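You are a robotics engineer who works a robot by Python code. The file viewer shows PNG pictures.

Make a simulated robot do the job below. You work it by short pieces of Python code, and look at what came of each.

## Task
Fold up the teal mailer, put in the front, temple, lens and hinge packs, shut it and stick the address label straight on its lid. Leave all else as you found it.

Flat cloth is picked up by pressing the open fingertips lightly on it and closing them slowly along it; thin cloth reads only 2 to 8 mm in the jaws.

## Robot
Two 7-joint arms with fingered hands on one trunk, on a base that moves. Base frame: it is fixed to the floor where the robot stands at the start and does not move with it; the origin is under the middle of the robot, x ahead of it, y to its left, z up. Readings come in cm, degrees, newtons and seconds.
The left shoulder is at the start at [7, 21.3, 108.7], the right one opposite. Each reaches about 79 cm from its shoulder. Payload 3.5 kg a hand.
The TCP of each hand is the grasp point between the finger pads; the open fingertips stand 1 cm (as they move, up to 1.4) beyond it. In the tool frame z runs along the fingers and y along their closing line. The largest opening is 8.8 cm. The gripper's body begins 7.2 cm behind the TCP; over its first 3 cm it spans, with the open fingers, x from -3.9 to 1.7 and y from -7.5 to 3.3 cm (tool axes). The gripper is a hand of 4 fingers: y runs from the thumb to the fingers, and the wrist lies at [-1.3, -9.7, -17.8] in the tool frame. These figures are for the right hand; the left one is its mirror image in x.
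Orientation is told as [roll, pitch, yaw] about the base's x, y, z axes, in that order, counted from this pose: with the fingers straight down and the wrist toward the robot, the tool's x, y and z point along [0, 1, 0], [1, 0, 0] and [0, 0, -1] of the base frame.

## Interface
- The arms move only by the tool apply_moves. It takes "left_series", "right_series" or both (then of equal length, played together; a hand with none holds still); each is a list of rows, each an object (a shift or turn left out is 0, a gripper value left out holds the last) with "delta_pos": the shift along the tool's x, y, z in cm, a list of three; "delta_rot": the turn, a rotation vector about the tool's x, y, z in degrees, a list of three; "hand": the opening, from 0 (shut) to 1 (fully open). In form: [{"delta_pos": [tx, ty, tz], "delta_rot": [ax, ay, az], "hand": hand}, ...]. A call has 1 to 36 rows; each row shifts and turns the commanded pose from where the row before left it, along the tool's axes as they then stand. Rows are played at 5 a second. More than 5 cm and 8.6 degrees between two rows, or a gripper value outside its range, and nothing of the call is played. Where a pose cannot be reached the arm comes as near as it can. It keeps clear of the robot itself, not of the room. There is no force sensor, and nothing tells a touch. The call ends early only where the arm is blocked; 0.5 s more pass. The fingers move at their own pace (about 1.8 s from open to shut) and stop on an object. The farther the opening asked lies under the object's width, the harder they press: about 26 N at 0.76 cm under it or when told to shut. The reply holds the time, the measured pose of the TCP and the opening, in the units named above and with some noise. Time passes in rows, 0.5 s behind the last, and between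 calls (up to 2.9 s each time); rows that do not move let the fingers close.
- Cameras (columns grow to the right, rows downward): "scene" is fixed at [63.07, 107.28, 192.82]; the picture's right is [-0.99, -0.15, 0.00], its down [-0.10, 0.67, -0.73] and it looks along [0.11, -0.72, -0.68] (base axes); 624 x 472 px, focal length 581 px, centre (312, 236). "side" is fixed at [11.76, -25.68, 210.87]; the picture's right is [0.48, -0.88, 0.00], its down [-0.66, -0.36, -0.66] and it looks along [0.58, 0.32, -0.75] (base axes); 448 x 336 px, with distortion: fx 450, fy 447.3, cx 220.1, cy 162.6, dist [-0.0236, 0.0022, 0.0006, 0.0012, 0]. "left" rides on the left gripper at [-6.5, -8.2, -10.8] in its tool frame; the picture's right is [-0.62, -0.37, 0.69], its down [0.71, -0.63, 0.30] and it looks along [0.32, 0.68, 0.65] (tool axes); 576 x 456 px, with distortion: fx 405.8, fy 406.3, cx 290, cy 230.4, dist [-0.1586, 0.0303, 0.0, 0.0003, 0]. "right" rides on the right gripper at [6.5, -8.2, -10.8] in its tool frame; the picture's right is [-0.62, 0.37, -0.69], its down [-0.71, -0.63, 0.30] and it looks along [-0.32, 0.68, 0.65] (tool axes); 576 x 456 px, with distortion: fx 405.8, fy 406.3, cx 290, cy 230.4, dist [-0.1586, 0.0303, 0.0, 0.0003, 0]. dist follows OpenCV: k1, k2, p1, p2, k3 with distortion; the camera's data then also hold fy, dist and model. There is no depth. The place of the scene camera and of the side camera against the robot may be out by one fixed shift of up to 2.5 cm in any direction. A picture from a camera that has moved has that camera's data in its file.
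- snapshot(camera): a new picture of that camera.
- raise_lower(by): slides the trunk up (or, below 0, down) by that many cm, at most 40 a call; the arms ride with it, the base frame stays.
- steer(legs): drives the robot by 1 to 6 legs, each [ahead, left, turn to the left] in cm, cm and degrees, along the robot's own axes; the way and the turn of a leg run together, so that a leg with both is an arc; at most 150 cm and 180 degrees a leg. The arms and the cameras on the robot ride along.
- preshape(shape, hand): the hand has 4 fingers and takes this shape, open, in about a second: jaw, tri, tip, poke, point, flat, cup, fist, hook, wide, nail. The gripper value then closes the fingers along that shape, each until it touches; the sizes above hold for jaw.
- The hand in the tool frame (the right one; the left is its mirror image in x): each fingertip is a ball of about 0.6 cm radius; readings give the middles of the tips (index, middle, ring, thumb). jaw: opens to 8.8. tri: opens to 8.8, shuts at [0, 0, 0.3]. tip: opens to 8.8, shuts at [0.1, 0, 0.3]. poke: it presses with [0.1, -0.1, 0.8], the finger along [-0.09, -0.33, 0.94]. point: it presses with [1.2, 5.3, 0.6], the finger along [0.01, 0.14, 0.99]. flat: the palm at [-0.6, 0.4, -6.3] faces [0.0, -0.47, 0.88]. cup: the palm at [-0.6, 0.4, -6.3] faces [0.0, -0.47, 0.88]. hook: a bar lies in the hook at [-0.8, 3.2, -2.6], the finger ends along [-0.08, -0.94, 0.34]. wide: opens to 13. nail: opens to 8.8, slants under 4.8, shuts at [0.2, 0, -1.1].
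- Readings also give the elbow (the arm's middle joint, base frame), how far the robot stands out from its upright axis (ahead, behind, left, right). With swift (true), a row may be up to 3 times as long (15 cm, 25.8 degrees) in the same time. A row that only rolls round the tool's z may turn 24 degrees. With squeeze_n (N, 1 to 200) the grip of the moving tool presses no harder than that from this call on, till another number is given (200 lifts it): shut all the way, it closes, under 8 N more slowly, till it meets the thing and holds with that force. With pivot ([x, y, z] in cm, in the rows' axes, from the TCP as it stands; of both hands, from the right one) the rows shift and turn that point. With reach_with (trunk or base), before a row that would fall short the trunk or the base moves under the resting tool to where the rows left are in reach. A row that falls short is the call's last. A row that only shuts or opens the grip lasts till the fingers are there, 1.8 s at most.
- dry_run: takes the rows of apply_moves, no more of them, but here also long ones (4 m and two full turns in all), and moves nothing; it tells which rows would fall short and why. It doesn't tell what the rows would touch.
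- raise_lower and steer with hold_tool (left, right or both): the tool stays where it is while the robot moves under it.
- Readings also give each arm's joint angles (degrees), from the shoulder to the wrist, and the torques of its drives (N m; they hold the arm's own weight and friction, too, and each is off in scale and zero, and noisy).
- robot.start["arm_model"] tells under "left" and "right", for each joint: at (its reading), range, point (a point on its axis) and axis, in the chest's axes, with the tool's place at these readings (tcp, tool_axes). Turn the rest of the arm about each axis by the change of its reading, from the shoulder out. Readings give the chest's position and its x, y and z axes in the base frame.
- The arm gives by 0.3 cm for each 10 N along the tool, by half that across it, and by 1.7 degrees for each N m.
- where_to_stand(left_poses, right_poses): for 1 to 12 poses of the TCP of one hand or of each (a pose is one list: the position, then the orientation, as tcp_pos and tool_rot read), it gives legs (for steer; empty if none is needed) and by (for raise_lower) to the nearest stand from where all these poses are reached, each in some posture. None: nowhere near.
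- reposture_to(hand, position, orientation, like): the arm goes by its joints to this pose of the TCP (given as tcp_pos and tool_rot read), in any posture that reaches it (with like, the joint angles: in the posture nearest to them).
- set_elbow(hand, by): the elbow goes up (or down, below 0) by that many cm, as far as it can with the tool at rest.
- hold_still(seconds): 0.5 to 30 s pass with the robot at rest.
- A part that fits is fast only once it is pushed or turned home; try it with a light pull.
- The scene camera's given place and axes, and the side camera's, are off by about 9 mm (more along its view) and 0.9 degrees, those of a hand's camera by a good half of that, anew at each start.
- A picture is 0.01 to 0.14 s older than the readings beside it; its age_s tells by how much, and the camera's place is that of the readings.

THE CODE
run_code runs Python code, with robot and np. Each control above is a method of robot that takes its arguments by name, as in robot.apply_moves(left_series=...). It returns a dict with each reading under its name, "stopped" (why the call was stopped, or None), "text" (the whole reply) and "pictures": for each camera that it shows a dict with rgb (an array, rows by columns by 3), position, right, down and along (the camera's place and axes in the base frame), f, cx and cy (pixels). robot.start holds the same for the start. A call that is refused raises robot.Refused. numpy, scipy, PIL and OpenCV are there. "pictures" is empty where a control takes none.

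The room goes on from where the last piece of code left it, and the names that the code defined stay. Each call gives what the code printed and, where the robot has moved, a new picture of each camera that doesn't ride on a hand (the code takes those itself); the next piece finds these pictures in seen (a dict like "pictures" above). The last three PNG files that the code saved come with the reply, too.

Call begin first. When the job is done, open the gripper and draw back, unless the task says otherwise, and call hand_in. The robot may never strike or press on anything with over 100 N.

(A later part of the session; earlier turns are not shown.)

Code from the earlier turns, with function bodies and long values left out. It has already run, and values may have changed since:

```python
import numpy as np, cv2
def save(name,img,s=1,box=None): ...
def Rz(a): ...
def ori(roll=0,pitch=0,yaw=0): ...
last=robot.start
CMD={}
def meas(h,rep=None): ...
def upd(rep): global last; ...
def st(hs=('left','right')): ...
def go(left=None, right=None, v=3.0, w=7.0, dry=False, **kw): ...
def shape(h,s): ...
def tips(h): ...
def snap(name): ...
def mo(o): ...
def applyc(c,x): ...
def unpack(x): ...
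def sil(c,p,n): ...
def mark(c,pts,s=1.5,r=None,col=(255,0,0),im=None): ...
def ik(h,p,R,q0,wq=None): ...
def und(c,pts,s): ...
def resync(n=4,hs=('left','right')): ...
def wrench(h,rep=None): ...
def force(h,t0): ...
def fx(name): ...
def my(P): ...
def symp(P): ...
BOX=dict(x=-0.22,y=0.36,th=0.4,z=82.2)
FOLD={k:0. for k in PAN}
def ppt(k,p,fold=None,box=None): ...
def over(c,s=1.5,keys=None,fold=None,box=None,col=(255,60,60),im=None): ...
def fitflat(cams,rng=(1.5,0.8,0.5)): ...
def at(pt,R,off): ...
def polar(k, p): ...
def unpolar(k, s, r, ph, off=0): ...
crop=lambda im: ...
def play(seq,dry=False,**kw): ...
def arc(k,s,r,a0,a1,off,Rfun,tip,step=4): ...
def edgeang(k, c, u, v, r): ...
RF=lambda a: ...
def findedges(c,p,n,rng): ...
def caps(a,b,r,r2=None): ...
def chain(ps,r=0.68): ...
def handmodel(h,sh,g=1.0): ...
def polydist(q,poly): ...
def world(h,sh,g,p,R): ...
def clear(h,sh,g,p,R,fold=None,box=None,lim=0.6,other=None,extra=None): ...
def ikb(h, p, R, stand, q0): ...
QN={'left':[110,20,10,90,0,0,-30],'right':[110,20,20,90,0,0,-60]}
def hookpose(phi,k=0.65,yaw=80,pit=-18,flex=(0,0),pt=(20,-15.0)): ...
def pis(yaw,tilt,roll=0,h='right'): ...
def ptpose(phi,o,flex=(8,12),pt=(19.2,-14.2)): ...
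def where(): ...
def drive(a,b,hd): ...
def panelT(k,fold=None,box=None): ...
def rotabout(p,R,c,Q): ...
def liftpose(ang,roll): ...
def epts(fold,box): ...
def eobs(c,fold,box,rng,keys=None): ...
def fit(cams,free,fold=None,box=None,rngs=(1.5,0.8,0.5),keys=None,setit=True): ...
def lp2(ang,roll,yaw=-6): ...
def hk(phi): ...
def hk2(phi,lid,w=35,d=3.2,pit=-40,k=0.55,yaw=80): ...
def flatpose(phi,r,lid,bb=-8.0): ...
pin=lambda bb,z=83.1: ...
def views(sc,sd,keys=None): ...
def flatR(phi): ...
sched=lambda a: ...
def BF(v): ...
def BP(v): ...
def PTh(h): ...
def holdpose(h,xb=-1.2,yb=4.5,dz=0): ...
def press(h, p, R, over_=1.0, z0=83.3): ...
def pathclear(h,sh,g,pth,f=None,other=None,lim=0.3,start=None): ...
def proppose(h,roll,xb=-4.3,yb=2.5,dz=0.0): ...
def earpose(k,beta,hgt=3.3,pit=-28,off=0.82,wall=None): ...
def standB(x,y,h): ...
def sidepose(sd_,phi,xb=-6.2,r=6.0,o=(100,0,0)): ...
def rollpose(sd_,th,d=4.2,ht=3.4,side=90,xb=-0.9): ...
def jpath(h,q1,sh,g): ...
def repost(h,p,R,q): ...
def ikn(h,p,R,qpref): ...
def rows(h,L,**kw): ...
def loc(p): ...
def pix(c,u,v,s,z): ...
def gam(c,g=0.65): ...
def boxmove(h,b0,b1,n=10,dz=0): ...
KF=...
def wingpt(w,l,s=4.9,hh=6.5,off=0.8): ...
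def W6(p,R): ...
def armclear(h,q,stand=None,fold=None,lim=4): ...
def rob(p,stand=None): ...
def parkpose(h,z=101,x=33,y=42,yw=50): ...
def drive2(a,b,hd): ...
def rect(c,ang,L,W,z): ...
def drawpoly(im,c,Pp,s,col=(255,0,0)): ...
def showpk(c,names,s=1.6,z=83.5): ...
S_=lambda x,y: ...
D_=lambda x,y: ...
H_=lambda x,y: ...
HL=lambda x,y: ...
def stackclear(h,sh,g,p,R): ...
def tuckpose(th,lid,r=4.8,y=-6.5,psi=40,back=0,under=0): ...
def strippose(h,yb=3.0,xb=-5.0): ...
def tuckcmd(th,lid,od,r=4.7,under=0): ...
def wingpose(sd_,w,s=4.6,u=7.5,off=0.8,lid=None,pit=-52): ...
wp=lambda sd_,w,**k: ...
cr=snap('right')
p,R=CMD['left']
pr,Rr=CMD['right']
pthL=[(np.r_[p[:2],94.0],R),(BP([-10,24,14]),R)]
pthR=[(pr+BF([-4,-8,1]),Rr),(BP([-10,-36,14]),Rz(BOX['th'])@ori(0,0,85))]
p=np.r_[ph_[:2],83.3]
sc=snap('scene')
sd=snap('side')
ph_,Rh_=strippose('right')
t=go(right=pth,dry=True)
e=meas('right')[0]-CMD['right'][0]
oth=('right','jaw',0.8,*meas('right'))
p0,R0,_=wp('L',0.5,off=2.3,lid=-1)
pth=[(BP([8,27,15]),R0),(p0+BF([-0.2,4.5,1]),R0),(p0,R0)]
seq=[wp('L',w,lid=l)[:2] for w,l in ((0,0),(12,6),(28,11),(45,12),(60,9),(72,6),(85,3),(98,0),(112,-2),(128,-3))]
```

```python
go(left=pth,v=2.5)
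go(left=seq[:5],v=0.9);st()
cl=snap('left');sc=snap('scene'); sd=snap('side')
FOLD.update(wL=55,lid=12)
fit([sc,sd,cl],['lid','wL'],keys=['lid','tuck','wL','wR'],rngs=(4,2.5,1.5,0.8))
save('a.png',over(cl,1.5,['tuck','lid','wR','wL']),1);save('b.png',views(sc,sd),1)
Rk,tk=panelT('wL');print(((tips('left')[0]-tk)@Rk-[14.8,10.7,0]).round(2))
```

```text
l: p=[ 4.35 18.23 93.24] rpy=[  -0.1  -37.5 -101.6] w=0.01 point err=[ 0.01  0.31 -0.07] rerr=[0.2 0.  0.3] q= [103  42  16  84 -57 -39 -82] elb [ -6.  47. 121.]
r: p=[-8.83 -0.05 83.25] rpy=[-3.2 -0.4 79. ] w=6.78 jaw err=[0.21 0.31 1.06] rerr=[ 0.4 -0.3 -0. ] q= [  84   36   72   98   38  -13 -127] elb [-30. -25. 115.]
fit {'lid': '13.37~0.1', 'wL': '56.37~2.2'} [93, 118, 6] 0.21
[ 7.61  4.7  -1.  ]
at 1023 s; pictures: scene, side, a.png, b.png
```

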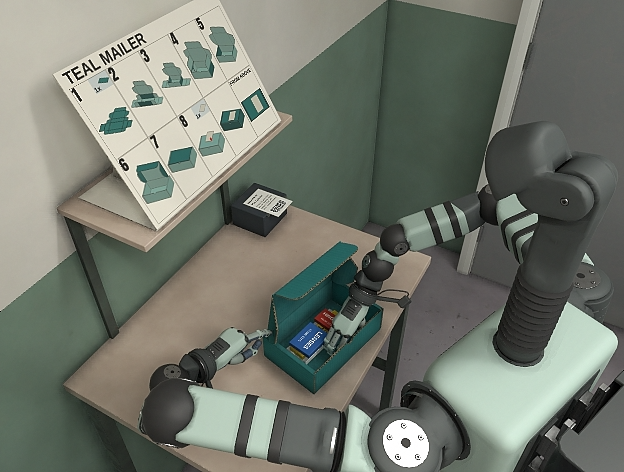

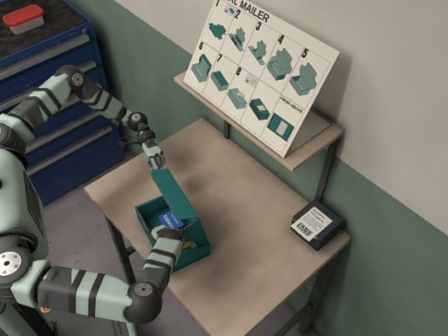

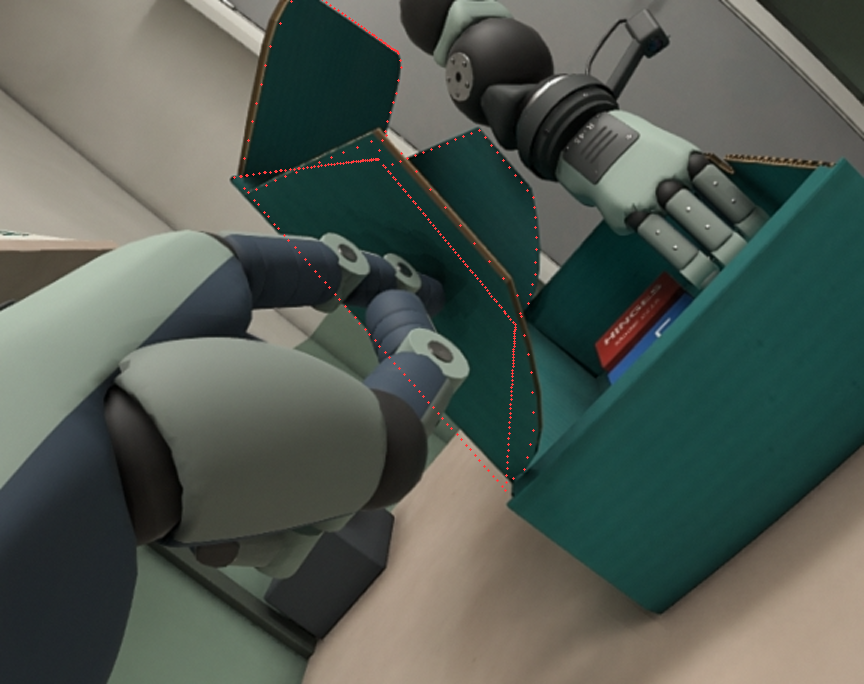

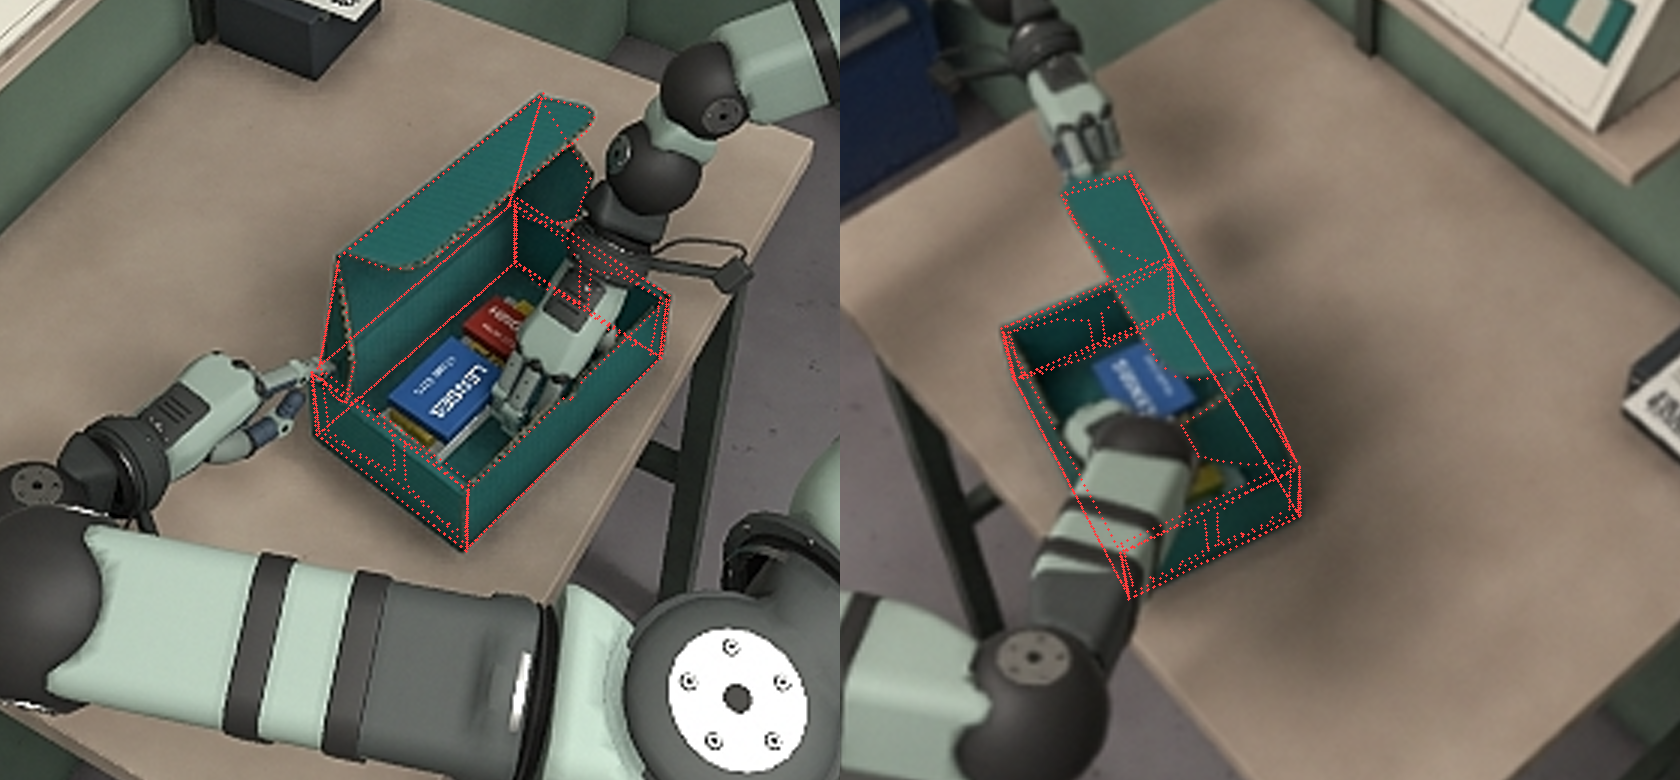

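```python
seq=[wp('L',w,lid=l)[:2] for w,l in ((72,7),(85,4),(98,1),(112,-1),(126,-3))]
go(left=seq,v=0.8)
upd(robot.hold_still(seconds=3))
sc=snap('scene'); sd=snap('side');FOLD.update(wL=125,lid=0)
fit([sc,sd],['lid','wL'],keys=['lid','tuck','wL','wR'],rngs=(2.5,1.5,0.8))
Rk,tk=panelT('wL');print(((tips('left')[0]-tk)@Rk-[14.8,10.7,0]).round(2))
seq=[wp('L',w,lid=l)[:2] for w,l in ((112,-2),(98,0),(83,1))]+[wp('L',83,lid=1,off=4)[:2]]
go(left=seq,v=1.2)
cl=snap('left');sc=snap('scene'); sd=snap('side')
FOLD.update(wL=92,lid=1)
fit([sc,sd],['lid','wL','wR'],keys=['lid','tuck','wL','wR'],rngs=(2.5,1.5,0.8))
save('a.png',over(cl,1.5,['tuck','lid','wR','wL','pL']),1);save('b.png',views(sc,sd),1)
```

```text
fit {'lid': '-0.63~0.1', 'wL': '126.16~1.4'} [102, 106] 0.13
[ 7.59  4.09 -1.12]
fit {'lid': '0.03~0.1', 'wL': '95.44~2.1', 'wR': '99.51~1.1'} [108, 113] 0.12
at 1031 s; pictures: scene, side, a.png, b.png
```

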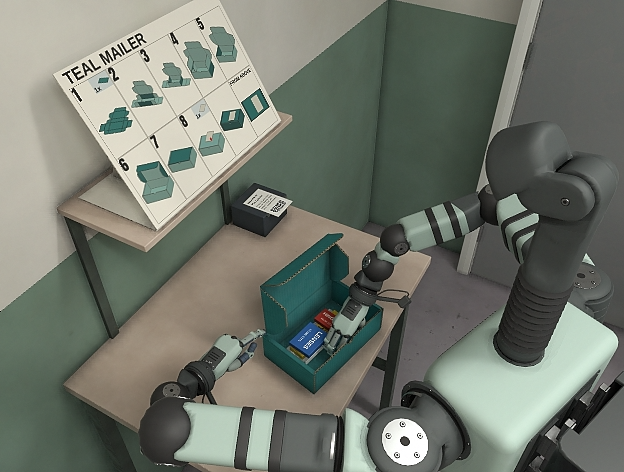

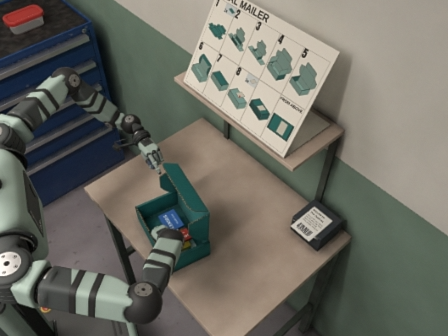

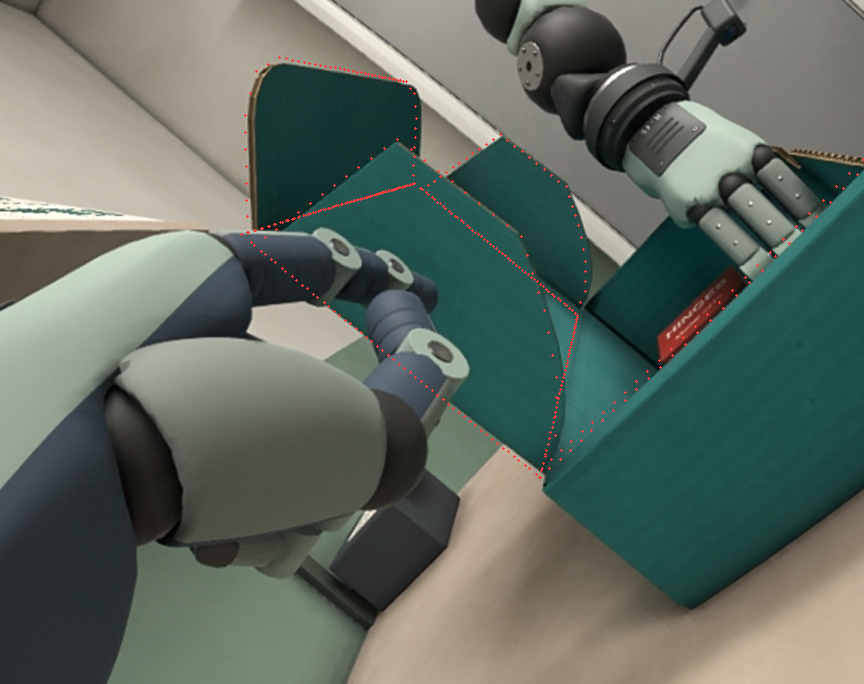

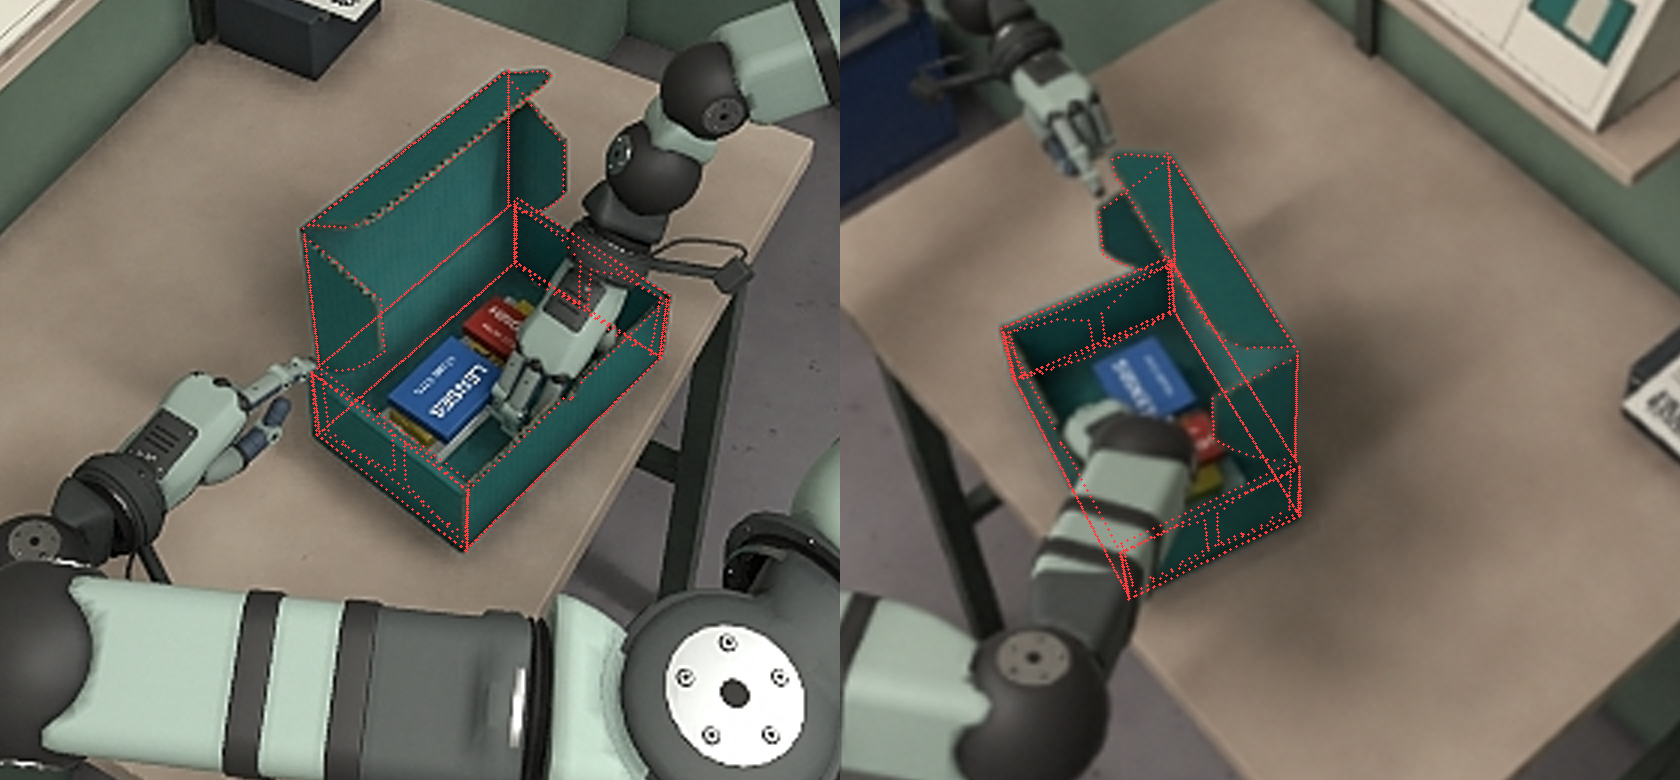

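```python
p,R=CMD['right']
go(right=(np.r_[p[:2],85.0],R),v=0.8)
go(right=[(np.r_[p[:2],94.0],R),(BP([-12,-14,16]),R)],v=2)
def stoppose(gap=0.0,yw=-118,pit=-40):
    R=Rz(BOX['th'])@ori(0,pit,yw);return at(ppt('B',[7.5+6.0,0,-0.73-gap]),R,PTh('left')),R
def closepose(lid,th,r,g=0.635,pit=-25,off=0.73,y=0):
    f={**FOLD,'lid':lid,'tuck':th};R=Rz(BOX['th'])@ori(0,pit,0)
    return at(ppt('tuck',[29.4+r,y,-off],f),R,[0,-(0.6+4.35*g),0.2]),R,f
CL=[(0,58,5.4),(15,61,5.25),(30,65,5.1),(42,72,4.95),(50,82,4.8),(55,94,4.65),(59,104,4.55),(63,108,4.5),(67,108,4.45),(70,107,4.45)]
for stand in [standB(-46,12,-25)+(118,),standB(-47,10,-22)+(122,)]:
    print(np.round(stand,1))
    ps,Rs=stoppose();q,e,w=ikb('left',ps,Rs,stand,QN['left']);print('stop',q,e,armclear('left',q,stand),clear('left','point',1,ps,Rs,lim=1.5))
    for c_ in CL[::3]+[CL[-3]]:
        p,R,f=closepose(*c_);q,e,w=ikb('right',p,R,stand,QN['right']);print(c_,q,e,clear('right','jaw',0.635,p,R,f,other=('left','point',1,ps,Rs),lim=0.8),loc(ppt('tuck',[36.05,0],f)).round(2))
```

```text
[-46.1  22.5 -37.  118. ]
stop [  65.   26.   75.   26.  -15.  -86. -107.] 0.01 (array([ -2.,  29., 106.]), '') index/B:-0.1 index/lid:0.6 thumb/B:1.1 thumb/lid:1.4
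(0, 58, 5.4) [137.  -4.  56. 104.  37.  25.  -5.] 0.0 thumb/tuck:-0.1 [ 2.62 -0.   25.58]
(42, 72, 4.95) [137. -11.  54. 129.  49.  45.  23.] 0.01 thumb/tuck:-0.1 [-7.88  0.   15.91]
(59, 104, 4.55) [119. -11.  53. 125.  60.  57.  23.] 0.01 thumb/tuck:-0.1 middle/lid:0.2 index/lid:0.3 ring/lid:0.4 [-6.7   0.    8.89]
(70, 107, 4.45) [103.  -3.  60. 122.  67.  65.  12.] 0.01 middle/lid:-0.5 index/lid:-0.4 ring/lid:-0.2 thumb/tuck:-0.1 [-6.39 -0.    6.07]
(63, 108, 4.5) [115.  -9.  54. 123.  62.  59.  20.] 0.01 thumb/tuck:-0.1 middle/lid:0.0 index/lid:0.1 ring/lid:0.2 [-6.32  0.    7.77]
[-47.5  20.8 -34.  122. ]
stop [  62.   17.   75.   11.   -0.  -90. -124.] 1.68 (array([ -6.,  25., 108.]), '') index/B:-0.1 index/lid:0.6 thumb/B:1.1 thumb/lid:1.4
(0, 58, 5.4) [131.  -6.  55. 103.  40.  31.  -3.] 0.0 thumb/tuck:-0.1 [ 2.62 -0.   25.58]
(42, 72, 4.95) [127. -16.  53. 125.  59.  50.  31.] 0.01 thumb/tuck:-0.1 [-7.88  0.   15.91]
(59, 104, 4.55) [ 70.  19.  85. 121.  36.  80. -58.] 0.01 thumb/tuck:-0.1 middle/lid:0.2 index/lid:0.3 ring/lid:0.4 [-6.7   0.    8.89]
(70, 107, 4.45) [ 77.  17.  66. 119.   7.  78. -70.] 0.01 middle/lid:-0.5 index/lid:-0.4 ring/lid:-0.2 thumb/tuck:-0.1 [-6.39 -0.    6.07]
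(63, 108, 4.5) [ 73.  20.  75. 120.  12.  79. -74.] 0.02 thumb/tuck:-0.1 middle/lid:0.0 index/lid:0.1 ring/lid:0.2 [-6.32  0.    7.77]
at 1035 s; pictures: scene, side
```

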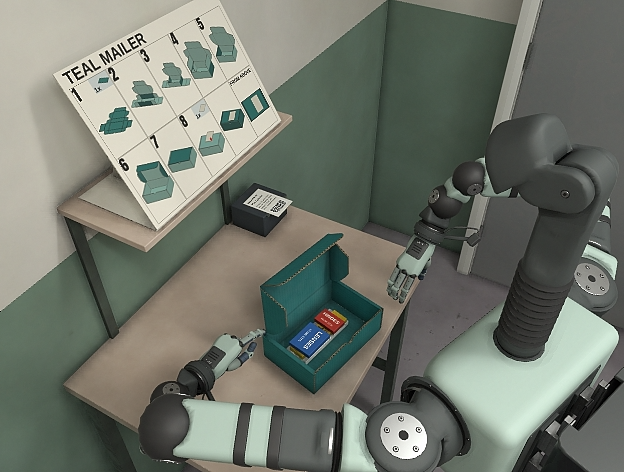

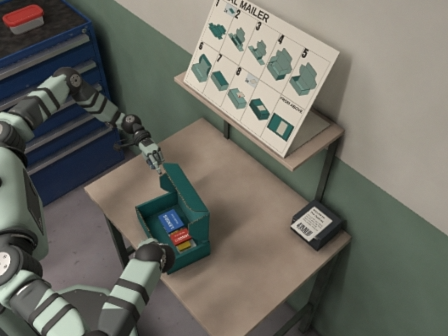

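```python
def stoppose(gap=0.0,yw=-106,pit=-35,y=5.5):
    R=Rz(BOX['th'])@ori(0,pit,yw);return at(ppt('B',[7.5+6.0,y,-0.73-gap]),R,PTh('left')),R
for stand in [standB(-46,12,-25)+(118,),standB(-46,11,-20)+(118,),standB(-45,13,-25)+(115,)]:
    print(np.round(stand,1),np.hypot(stand[0]+11,stand[1]-34.5))
    ps,Rs=stoppose();q,e,w=ikb('left',ps,Rs,stand,QN['left']);print('stop',q,e,armclear('left',q,stand),clear('left','point',1,ps,Rs,lim=1.5))
    for c_ in CL[::3]+[CL[-3]]:
        p,R,f=closepose(*c_,y=3);q,e,w=ikb('right',p,R,stand,QN['right']);print(c_,q,e,clear('right','jaw',0.635,p,R,f,other=('left','point',1,ps,Rs),lim=0.8))
```

```text
[-46.1  22.5 -37.  118. ] 37.10046390796759
stop [ 76.  43.  43.  54. -53. -57. -80.] 0.01 (array([  1.,  37., 111.]), '') index/B:-0.1 index/lid:0.4 thumb/B:0.4 thumb/lid:0.7 thumb/eBL:1.0 thumb/sL:1.2 thumb/wL:1.3 index/wL:1.4 thumb/iL:1.4
(0, 58, 5.4) [137.  -8.  58. 102.  40.  24.  -2.] 0.0 thumb/tuck:-0.1
(42, 72, 4.95) [138. -17.  58. 126.  54.  42.  30.] 0.01 thumb/tuck:-0.1
(59, 104, 4.55) [120. -19.  56. 122.  66.  53.  31.] 0.01 thumb/tuck:-0.1 middle/lid:0.2 index/lid:0.3 ring/lid:0.4
(70, 107, 4.45) [ 63.  15.  94. 121.  44.  82. -60.] 0.01 middle/lid:-0.5 index/lid:-0.4 ring/lid:-0.2 thumb/tuck:-0.1 thumb/F:0.5
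(63, 108, 4.5) [114. -16.  57. 120.  69.  56.  28.] 0.01 thumb/tuck:-0.1 middle/lid:0.0 index/lid:0.1 ring/lid:0.2
[-46.3  21.6 -32.  118. ] 37.6218477816613
stop [ 74.  38.  50.  49. -45. -63. -84.] 0.01 (array([ -1.,  38., 110.]), '') index/B:-0.1 index/lid:0.4 thumb/B:0.4 thumb/lid:0.7 thumb/eBL:1.0 thumb/sL:1.2 thumb/wL:1.3 index/wL:1.4 thumb/iL:1.4
(0, 58, 5.4) [139.  -6.  56. 105.  43.  24.   4.] 0.0 thumb/tuck:-0.1
(42, 72, 4.95) [141. -19.  56. 129.  58.  40.  39.] 0.01 thumb/tuck:-0.1
(59, 104, 4.55) [119. -19.  55. 124.  75.  52.  43.] 0.01 thumb/tuck:-0.1 middle/lid:0.2 index/lid:0.3 ring/lid:0.4
(70, 107, 4.45) [111. -19.  54. 121.  80.  57.  43.] 0.07 middle/lid:-0.5 index/lid:-0.4 ring/lid:-0.2 thumb/tuck:-0.1 thumb/F:0.5
(63, 108, 4.5) [116. -19.  55. 123.  77.  54.  42.] 0.01 thumb/tuck:-0.1 middle/lid:0.0 index/lid:0.1 ring/lid:0.2
[-44.9  23.3 -37.  115. ] 35.73134356847961
stop [ 87.  42.  29.  62. -59. -49. -76.] 0.0 (array([  3.,  38., 111.]), '') index/B:-0.1 index/lid:0.4 thumb/B:0.4 thumb/lid:0.7 thumb/eBL:1.0 thumb/sL:1.2 thumb/wL:1.3 index/wL:1.4 thumb/iL:1.4
(0, 58, 5.4) [142.  -5.  58. 104.  39.  20.  -1.] 0.0 thumb/tuck:-0.1
(42, 72, 4.95) [147. -14.  58. 130.  49.  38.  29.] 0.01 thumb/tuck:-0.1
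(59, 104, 4.55) [132. -19.  55. 128.  60.  48.  35.] 0.01 thumb/tuck:-0.1 middle/lid:0.2 index/lid:0.3 ring/lid:0.4
(70, 107, 4.45) [122. -19.  55. 125.  68.  54.  36.] 0.01 middle/lid:-0.5 index/lid:-0.4 ring/lid:-0.2 thumb/tuck:-0.1 thumb/F:0.5
(63, 108, 4.5) [127. -19.  55. 127.  63.  50.  35.] 0.01 thumb/tuck:-0.1 middle/lid:0.0 index/lid:0.1 ring/lid:0.2
at 1035 s; pictures: none, as the robot has not moved
```

```python
def closepose(lid,th,r,g=0.635,pit=-25,off=0.73,y=2.0,yw=8):
    f={**FOLD,'lid':lid,'tuck':th};R=Rz(BOX['th'])@ori(0,pit,yw)
    return at(ppt('tuck',[29.4+r,y,-off],f),R,[0,-(0.6+4.35*g),0.2]),R,f
def lidpose(lid,u,g,pit=-25,off=0.73,y=1.8,yw=8,th=None):
    f={**FOLD,'lid':lid,'tuck':th or np.interp(lid,[68,82,92],[103,97,89])};R=Rz(BOX['th'])@ori(0,pit,yw)
    return at(ppt('lid',[14.8+u,y,-off],f),R,[-0.93,0.6+4.35*g,0.34]),R,f
for stand in [standB(-46,3,-20)+(118,),standB(-47,0,-17)+(118,)]:
    print(np.round(stand,1),np.hypot(stand[0]+11,stand[1]-34.5))
    ps,Rs=stoppose(yw=-110);q,e,w=ikb('left',ps,Rs,stand,QN['left']);print('stop',q,e,armclear('left',q,stand),clear('left','point',1,ps,Rs,lim=1.0))
    for c_ in CL[::3]+[CL[-3]]:
        p,R,f=closepose(*c_);q,e,w=ikb('right',p,R,stand,QN['right']);print(c_,q,e,clear('right','jaw',0.635,p,R,f,other=('left','point',1,ps,Rs),lim=0.8))
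    Rk,tk=panelT('lid',f);print(((p+R@[-0.93,0.6+4.35*.635,0.34]-tk)@Rk-[14.8,0,0]).round(2))
    for l,g in [(70,0.7),(74,0.95),(82,1),(91.7,1)]:
        p,R,f=lidpose(l,9.8,g);q,e,w=ikb('right',p,R,stand,QN['right']);print(l,q,e,clear('right','jaw',g,p,R,f,other=('left','point',1,ps,Rs),lim=0.8))
```

```text
[-48.   13.7 -32.  118. ] 42.415510100282845
stop [ 69.  45.  62.  45. -31. -80. -97.] 0.01 (array([ -3.,  33., 109.]), '') index/B:-0.1 index/lid:0.5 thumb/B:0.6 thumb/lid:0.8
(0, 58, 5.4) [136. -12.  62.  99.  41.  23.  -2.] 0.0 thumb/tuck:-0.1
(42, 72, 4.95) [132. -19.  66. 122.  64.  41.  28.] 0.01 thumb/tuck:-0.1
(59, 104, 4.55) [111. -19.  65. 117.  76.  54.  26.] 0.01 thumb/tuck:-0.1 index/lid:0.2 middle/lid:0.3 ring/lid:0.5
(70, 107, 4.45) [ 64.  10.  82. 119.   3.  84. -93.] 0.01 index/lid:-0.4 middle/lid:-0.4 ring/lid:-0.2 thumb/tuck:-0.1 thumb/F:0.5
(63, 108, 4.5) [108. -19.  64. 115.  76.  56.  25.] 0.01 thumb/tuck:-0.1 index/lid:0.0 middle/lid:0.1 ring/lid:0.4
[ 9.75  1.94 -0.86]
70 [ 64.  11.  83. 121.   4.  85. -92.] 0.01 index/lid:-0.1 middle/lid:-0.1 ring/lid:0.2 thumb/tuck:0.5 thumb/F:0.7
74 [ 69.  10.  74. 122.  -5.  86. -92.] 0.01 index/lid:-0.1 middle/lid:-0.1 ring/lid:0.2
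82 [ 72.   9.  69. 122.  -5.  86. -86.] 0.0 middle/lid:-0.1 index/lid:-0.0 ring/lid:0.2
91.7 [ 75.   7.  64. 120.  -4.  86. -79.] 0.0 middle/lid:-0.1 index/lid:0.0 ring/lid:0.2
[-49.6  11.  -29.  118. ] 45.17420749371314
stop [  67.   39.   69.   33.  -19.  -89. -107.] 0.01 (array([ -6.,  30., 108.]), '') index/B:-0.1 index/lid:0.5 thumb/B:0.6 thumb/lid:0.8
(0, 58, 5.4) [136. -15.  62.  95.  44.  22.   0.] 0.0 thumb/tuck:-0.1
(42, 72, 4.95) [125. -19.  71. 116.  72.  41.  27.] 0.01 thumb/tuck:-0.1
(59, 104, 4.55) [106. -19.  68. 112.  80.  54.  24.] 0.16 thumb/tuck:-0.1 index/lid:0.2 middle/lid:0.3 ring/lid:0.5
(70, 107, 4.45) [ 63.   7.  83. 115.   1.  86. -94.] 0.01 index/lid:-0.4 middle/lid:-0.4 ring/lid:-0.2 thumb/tuck:-0.1 thumb/F:0.5
(63, 108, 4.5) [ 60.   7.  90. 116.   9.  87. -94.] 0.01 thumb/tuck:-0.1 index/lid:0.0 middle/lid:0.1 ring/lid:0.4
[ 9.75  1.94 -0.86]
70 [ 61.   7.  89. 117.  18.  88. -83.] 0.01 index/lid:-0.1 middle/lid:-0.1 ring/lid:0.2 thumb/tuck:0.5 thumb/F:0.7
74 [ 67.   7.  76. 118.  -6.  89. -93.] 0.0 index/lid:-0.1 middle/lid:-0.1 ring/lid:0.2
82 [ 69.   6.  71. 118.  -6.  89. -88.] 0.0 middle/lid:-0.1 index/lid:-0.0 ring/lid:0.2
91.7 [ 71.   5.  67. 116.  -4.  88. -82.] 0.0 middle/lid:-0.1 index/lid:0.0 ring/lid:0.2
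at 1035 s; pictures: none, as the robot has not moved
```

```python
YW=25
for stand in [standB(-46,10,-22)+(118,)]:
    print(np.round(stand,1),np.hypot(stand[0]+11,stand[1]-34.5))
    ps,Rs=stoppose(yw=-110);q,e,w=ikb('left',ps,Rs,stand,QN['left']);print('stop',q,e,armclear('left',q,stand),clear('left','point',1,ps,Rs,lim=1.0))
    for c_ in CL:
        p,R,f=closepose(*c_,yw=YW,y=1.5,g=0.66);q,e,w=ikb('right',p,R,stand,QN['right']);print(c_,q,e,clear('right','jaw',0.66,p,R,f,other=('left','point',1,ps,Rs),lim=0.8))
        if c_[0]==63: Rk,tk=panelT('lid',f);print(((p+R@[-0.93,0.6+4.35*.66,0.34]-tk)@Rk-[14.8,0,0]).round(2))
    for l,g in [(70,0.72),(74,0.95),(82,1),(91.7,1)]:
        p,R,f=lidpose(l,9.8,g,yw=YW,y=3.2);q,e,w=ikb('right',p,R,stand,QN['right']);print(l,q,e,clear('right','jaw',g,p,R,f,other=('left','point',1,ps,Rs),lim=0.8))
```

```text
[-46.5  20.6 -34.  118. ] 38.16231700023704
stop [ 72.  40.  57.  47. -38. -71. -90.] 0.01 (array([ -1.,  36., 109.]), '') index/B:-0.1 index/lid:0.5 thumb/B:0.6 thumb/lid:0.8
(0, 58, 5.4) [133.   6.  51. 105.  11.  17. -34.] 0.0 thumb/tuck:-0.1
(15, 61, 5.25) [135.   9.  51. 116.  11.  26. -33.] 0.0 thumb/tuck:-0.1
(30, 65, 5.1) [134.   9.  50. 125.  11.  35. -33.] 0.0 thumb/tuck:-0.1
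(42, 72, 4.95) [129.   9.  48. 130.   8.  43. -37.] 0.0 thumb/tuck:-0.1
(50, 82, 4.8) [123.   9.  46. 130.   4.  48. -43.] 0.0 thumb/tuck:-0.1 index/lid:0.4 index/tuck:0.7 middle/lid:0.7
(55, 94, 4.65) [118.   9.  45. 128.   0.  50. -49.] 0.0 thumb/tuck:-0.1 index/lid:0.1 middle/lid:0.4
(59, 104, 4.55) [115.   9.  43. 126.  -3.  50. -53.] 0.0 thumb/tuck:-0.1 index/lid:0.0 middle/lid:0.3 ring/lid:0.8
(63, 108, 4.5) [113.   9.  42. 125.  -6.  51. -57.] 0.0 index/lid:-0.1 thumb/tuck:-0.1 middle/lid:0.1 ring/lid:0.6
[ 9.86  3.34 -0.91]
(67, 108, 4.45) [111.   8.  41. 125.  -9.  52. -60.] 0.0 index/lid:-0.3 middle/lid:-0.1 thumb/tuck:-0.1 ring/lid:0.3
(70, 107, 4.45) [109.   8.  40. 124. -11.  52. -62.] 0.0 index/lid:-0.5 middle/lid:-0.4 thumb/tuck:-0.1 ring/lid:0.1 thumb/F:0.5
70 [110.   9.  40. 126. -11.  53. -62.] 0.0 index/lid:-0.2 middle/lid:-0.1 thumb/tuck:0.3 ring/lid:0.4 thumb/F:0.6
74 [107.  10.  38. 127. -18.  54. -69.] 0.0 index/lid:-0.2 middle/lid:-0.1 ring/lid:0.3
82 [104.  10.  35. 126. -24.  55. -76.] 0.0 index/lid:-0.1 middle/lid:-0.1 ring/lid:0.3
91.7 [101.   9.  33. 125. -30.  55. -81.] 0.0 middle/lid:-0.1 index/lid:0.0 ring/lid:0.2
at 1035 s; pictures: none, as the robot has not moved
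```

```python
pl,Rl=CMD['left']
go(left=(BP([-2,36,13]),Rz(BOX['th'])@ori(0,-25,-90)),v=2.5)
drive2(*standB(-46,10,-22));st()
sc=snap('scene'); sd=snap('side');fit([sc,sd],['x','y','th','lid','tuck'],keys=KF+['pL','pR'])
ps,Rs=stoppose(yw=-110,gap=1.5)
pth=[(BP([10,22,9]),Rs),(ps+BF([0.5,5,1]),Rs),(ps,Rs)]
t=go(left=pth,dry=True);print(t[:100],pathclear('left','point',1,pth,lim=1.0))
if t.startswith('every'): go(left=pth,v=2)
st()
p0,R0,_=closepose(FOLD['lid'],58,5.4,g=0.72,yw=YW,y=1.5,off=2.5)
pthR=[(BP([-9,-8,27]),R0,0.72),(p0+BF([-3,0,1.5]),R0,0.72),(p0,R0,0.72)]
seq=[closepose(*c_,yw=YW,y=1.5,g=0.72)[:2] for c_ in CL]
t=go(right=pthR+seq,dry=True);print(t[:200],pathclear('right','jaw',0.72,pthR,lim=1.0))
cl=snap('left');save('a.png',over(cl,1.5,['B','lid','sL','wL']),1)
```

```text
None
stand [-47.   20.5 -34.1]
l: p=[ 4.98 25.95 94.93] rpy=[  -0.1  -25.1 -115.2] w=8.04 point err=[0. 0. 0.] rerr=[0. 0. 0.] q= [128  53 -19  89 -61 -54 -89] elb [ -3.  46. 127.]
r: p=[-25.41 -15.01  97.91] rpy=[-3.1  0.3 65.5] w=7.19 jaw err=[0. 0. 0.] rerr=[0. 0. 0.] q= [ 106   65   77  122   56  -28 -124] elb [-55. -30. 123.]
fit {'x': '-3.53~0.0', 'y': '1.29~0.0', 'th': '-12.24~0.2', 'lid': '0.38~0.2', 'tuck': '56.93~1.2'} [184, 216] 0.24
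every row is in reach
left fingertips at the last pose, as now bent (base frame): [[83.5, 24.9, 88.4 []
l: p=[10.63  7.72 85.23] rpy=[   0.   -35.1 -122.2] w=8.04 point err=[0.02 0.03 0.07] rerr=[-0.1  0.1  0. ] q= [ 65  35  67  32 -34 -81 -92] elb [ -2.  34. 107.]
r: p=[-25.46 -15.08  98.05] rpy=[-3.1  0.3 65.5] w=7.19 jaw err=[-0.05 -0.07  0.14] rerr=[0. 0. 0.] q= [ 106   65   77  122   56  -28 -124] elb [-55. -30. 123.]
every row is in reach
right fingertips at the last pose, as now bent (base frame): [[74.1, 30.0, 93.9], [73.9, 28.5, 93.9], [73.7, 27.3, 94.2], [66.6, 30.5, 90.4]] []
at 1044 s; pictures: scene, side, a.png
```

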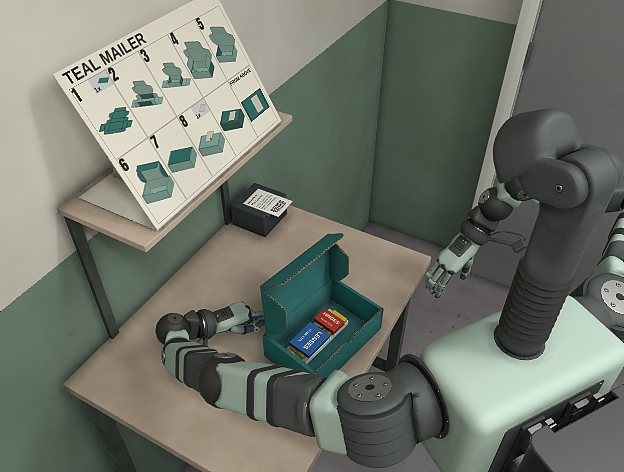

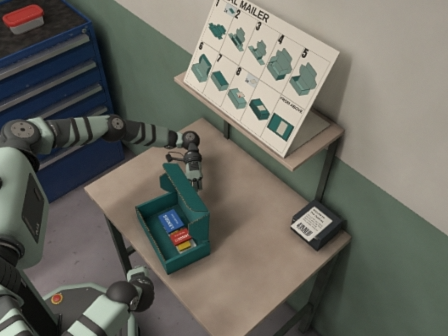

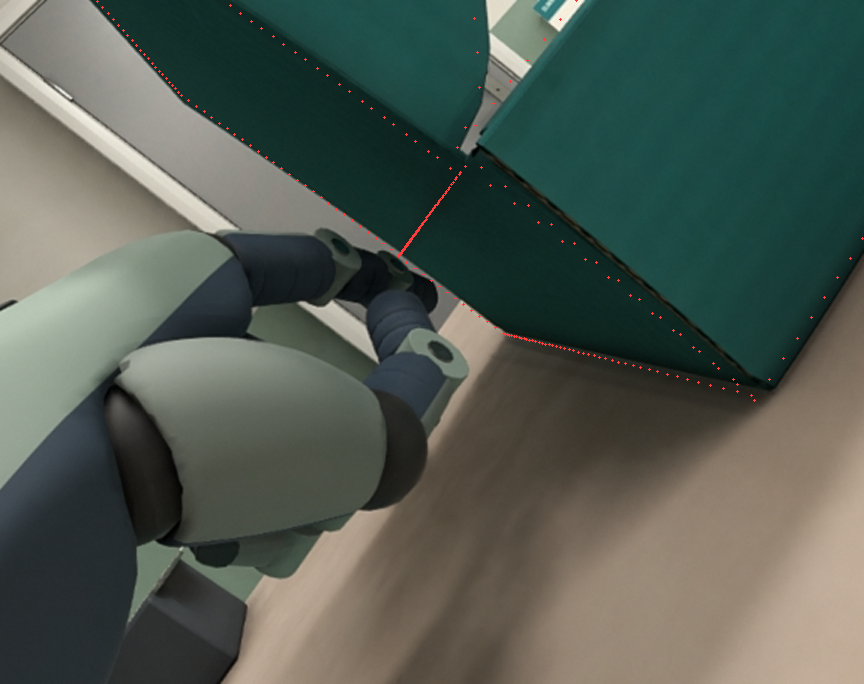

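```python
ps,Rs=stoppose(yw=-110,gap=-0.15)
go(left=(ps,Rs),v=0.4)
go(right=pthR,v=2.5)
sc=snap('scene'); sd=snap('side');fit([sc,sd],['x','y','th','lid'],keys=KF+['pL','pR'])
seq=[closepose(*c_,yw=YW,y=1.5,g=0.72)[:2] for c_ in [(0,57,5.4),(8,59,5.3),(15,61,5.25),(23,63,5.2),(30,65,5.1)]]
go(right=seq,v=0.9);st()
cr=snap('right');cl=snap('left');sc=snap('scene'); sd=snap('side')
FOLD.update(lid=30,tuck=65)
fit([sc,sd],['x','y','th','lid','tuck'],keys=KF+['pL','pR'],rngs=(3,1.5,0.8,0.5))
Rk,tk=panelT('tuck');print(((tips('right')[3]-tk)@Rk-[29.4,0,0]).round(2))
save('a.png',np.hstack([over(cr,1.4,['tuck','lid','F','wR','wL']),over(cl,1.4,['B','lid','sL','wL'])]),1);save('b.png',views(sc,sd),1)
```

```text
fit {'x': '-3.52~0.0', 'y': '1.35~0.0', 'th': '-12.32~0.3', 'lid': '0.37~0.2'} [158, 155] 0.26
l: p=[ 9.06  8.27 85.46] rpy=[   0.   -35.1 -122.2] w=8.04 point err=[0.06 0.23 0.25] rerr=[-0.1  0.1  0. ] q= [ 69  39  59  43 -41 -73 -88] elb [ -1.  36. 109.]
r: p=[ -4.23   4.54 104.79] rpy=[  0.2 -24.6  12.6] w=6.55 jaw err=[-0.01  0.08  0.24] rerr=[0.1 0.4 0. ] q= [103  22  82 123  40  40 -48] elb [-34. -23. 125.]
fit {'x': '-3.71~0.1', 'y': '1.14~0.1', 'th': '-11.96~0.3', 'lid': '24.53~0.3', 'tuck': '83.28~4.8'} [102, 159] 0.41
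[ 6.12  1.74 -1.72]
at 1054 s; pictures: scene, side, a.png, b.png
```

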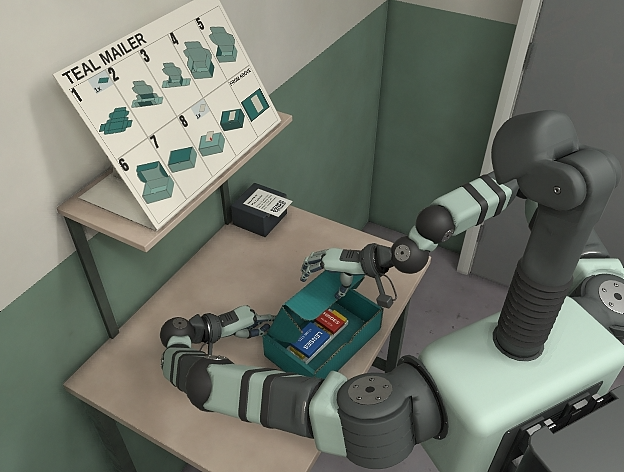

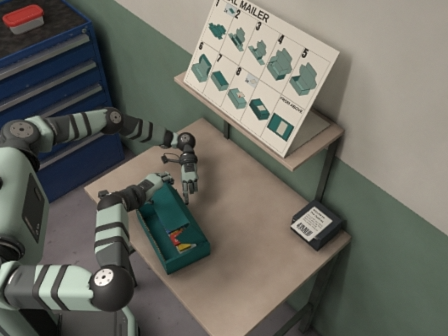

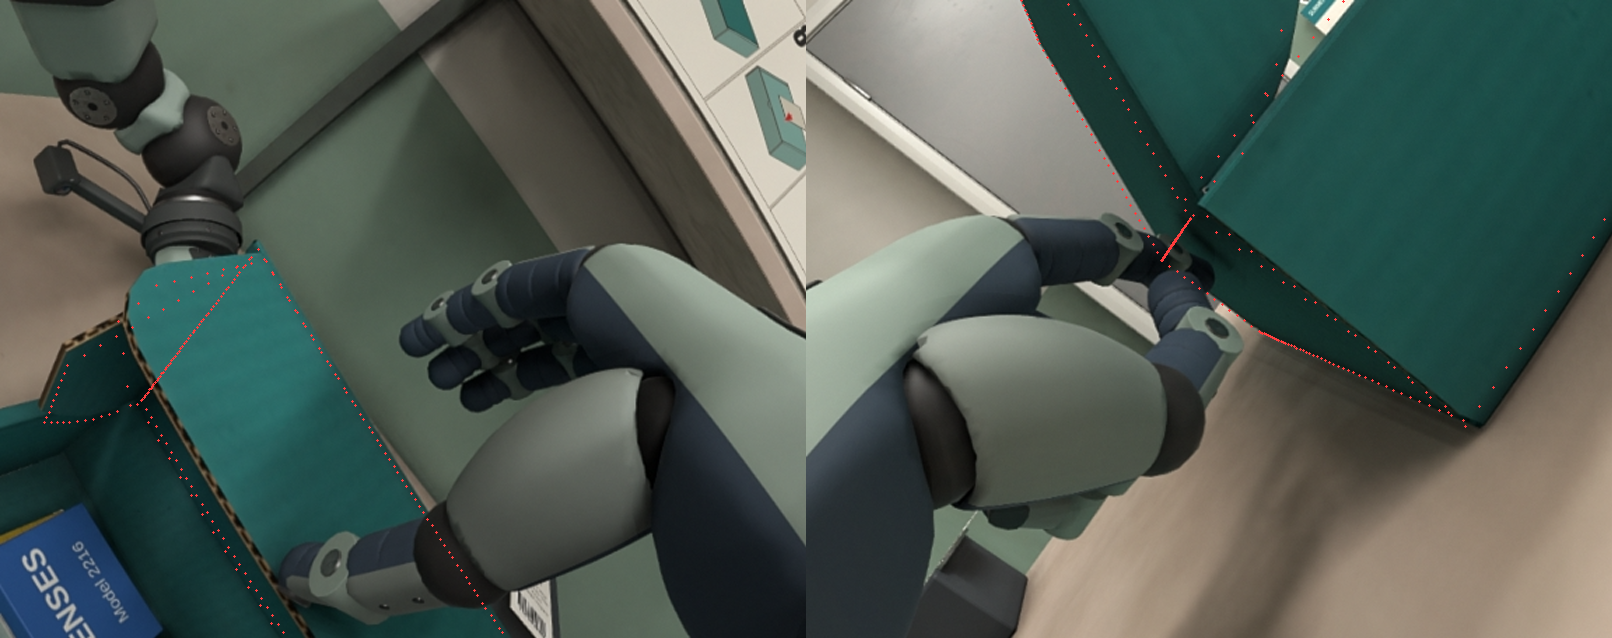

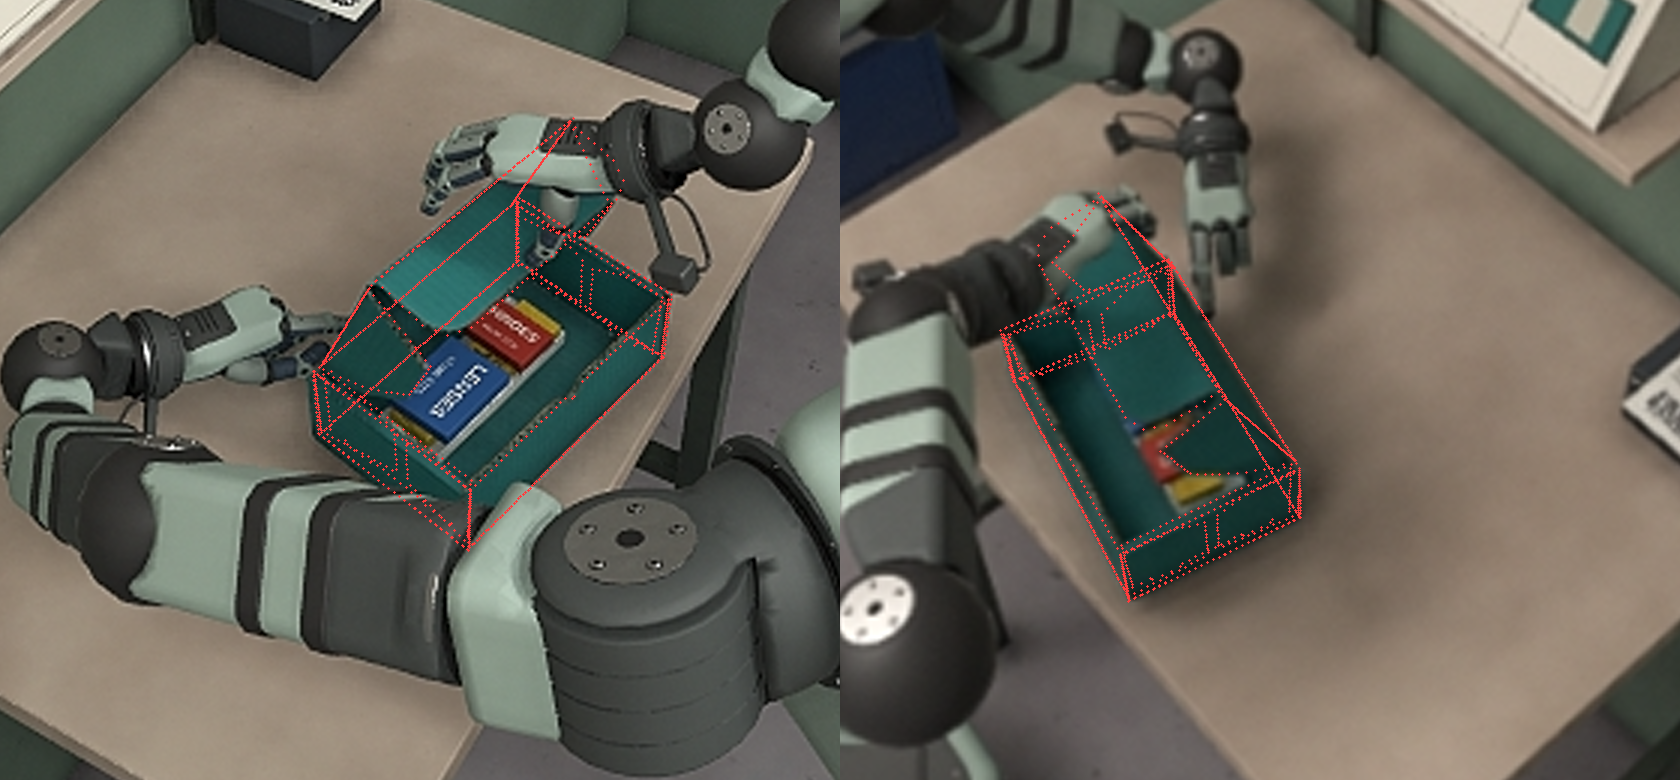

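```python
BOX.update(x=-3.56,y=1.3,th=-12.2);FOLD.update(lid=25,tuck=70)
fit([sc,sd,cr],['lid','tuck'],keys=['lid','tuck','wR','wL'],rngs=(3,1.5,0.8,0.5))
Rk,tk=panelT('tuck');print(((tips('right')[3]-tk)@Rk-[29.4,0,0]).round(2),np.array(last['right_fingertips']).round(2))
save('a.png',over(cr,1.5,['tuck','lid','F','wR','wL']),1)
from scipy.optimize import brentq
GC=0.62
def close2(lid,th,r,od=0.0,yw=20,y=1.5,g=GC,foff=0.7):
    def gap(pit):
        p,R,f=closepose(lid,th,r,g=g,pit=pit,yw=yw,y=y);Rk,tk=panelT('lid',f)
        return min(-((p+R@o-tk)@Rk)[2] for o in ([0.47,0.6+4.35*g,0.25],[-0.93,0.6+4.35*g,0.34]))-foff
    pit=brentq(gap,-(91.7-lid)*0-(85-(91.7-lid)),25)
    p,R,f=closepose(lid,th,r,g=g,pit=pit,yw=yw,y=y);H=ppt('B',[14.8,y,0]);d=H-ppt('tuck',[29.4+r,y,0],f);d/=np.linalg.norm(d)
    return p+d*od,R,f,pit
C2=[(32,78,5.0,0.3),(40,86,4.9,0.4),(48,95,4.8,0.5),(55,104,4.7,0.55),(59,108,4.6,0.6),(64,109,4.55,0.6),(68,108,4.5,0.6)]
q=np.array(last['right_joint angles'])
for c_ in C2:
    p,R,f,pit=close2(*c_[:3]);Rk,tk=panelT('lid',f);q,e=ikn('right',p,R,q)
    print(c_,round(pit,1),((p+R@[0.47,3.3,0.25]-tk)@Rk-[14.8,0,0]).round(1),q.round(),round(e,2),clear('right','jaw',GC,p,R,f,other=('left','point',1,*meas('left')),lim=0.6))
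pA=closepose(26,72,5.2,g=GC,pit=-12,yw=22,y=1.5)
print(clear('right','jaw',GC,*pA,lim=0.8),go(right=[pA[:2]]+[close2(*c_)[:2] for c_ in C2],dry=True)[:200])
```

```text
fit {'lid': '25.08~0.2', 'tuck': '80.98~3.9'} [57, 54, 7] 0.44
[ 6.15  1.54 -1.58] [[ 0.56  3.86  0.25]
 [-0.97  3.78  0.32]
 [-2.26  3.83 -0.02]
 [-0.06 -3.9   0.29]]
(32, 78, 5.0, 0.3) -4.6 [13.7  4.2 -0.7] [108.  10.  83. 110.  58.  20. -33.] 0.01 index/lid:-0.1 thumb/tuck:-0.1 index/tuck:0.3 middle/lid:0.3
(40, 86, 4.9, 0.4) -13.5 [13.2  4.1 -0.7] [104.  14.  80. 119.  52.  36. -34.] 0.0 index/lid:-0.1 thumb/tuck:-0.1 middle/lid:0.2
(48, 95, 4.8, 0.5) -20.5 [12.4  4.1 -0.7] [ 98.  17.  75. 124.  40.  50. -43.] 0.01 index/lid:-0.1 thumb/tuck:-0.1 middle/lid:0.2
(55, 104, 4.7, 0.55) -24.4 [11.4  4.  -0.7] [ 96.  19.  67. 125.  21.  56. -58.] 0.01 index/lid:-0.1 thumb/tuck:-0.1 middle/lid:0.2 ring/lid:0.6
(59, 108, 4.6, 0.6) -25.6 [10.8  4.  -0.7] [ 95.  19.  62. 125.  11.  57. -65.] 0.01 index/lid:-0.1 thumb/tuck:-0.1 middle/lid:0.1 ring/lid:0.5
(64, 109, 4.55, 0.6) -28.9 [10.6  3.9 -0.7] [ 94.  18.  52. 125. -13.  60. -81.] 0.02 index/lid:-0.1 thumb/tuck:-0.1 middle/lid:0.1 ring/lid:0.5
(68, 108, 4.5, 0.6) -31.8 [10.6  3.9 -0.7] [ 93.  15.  44. 124. -36.  60. -96.] 0.02 index/lid:-0.1 thumb/tuck:-0.1 middle/lid:0.1 ring/lid:0.4
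thumb/tuck:-0.1 index/tuck:0.8 every row is in reach
right fingertips at the last pose, as now bent (base frame): [[73.7, 29.3, 94.7], [73.3, 27.8, 94.7], [73.0, 26.6, 95.0], [67.2, 30.2, 90.6]]
at 1054 s; pictures: scene, side, a.png
```

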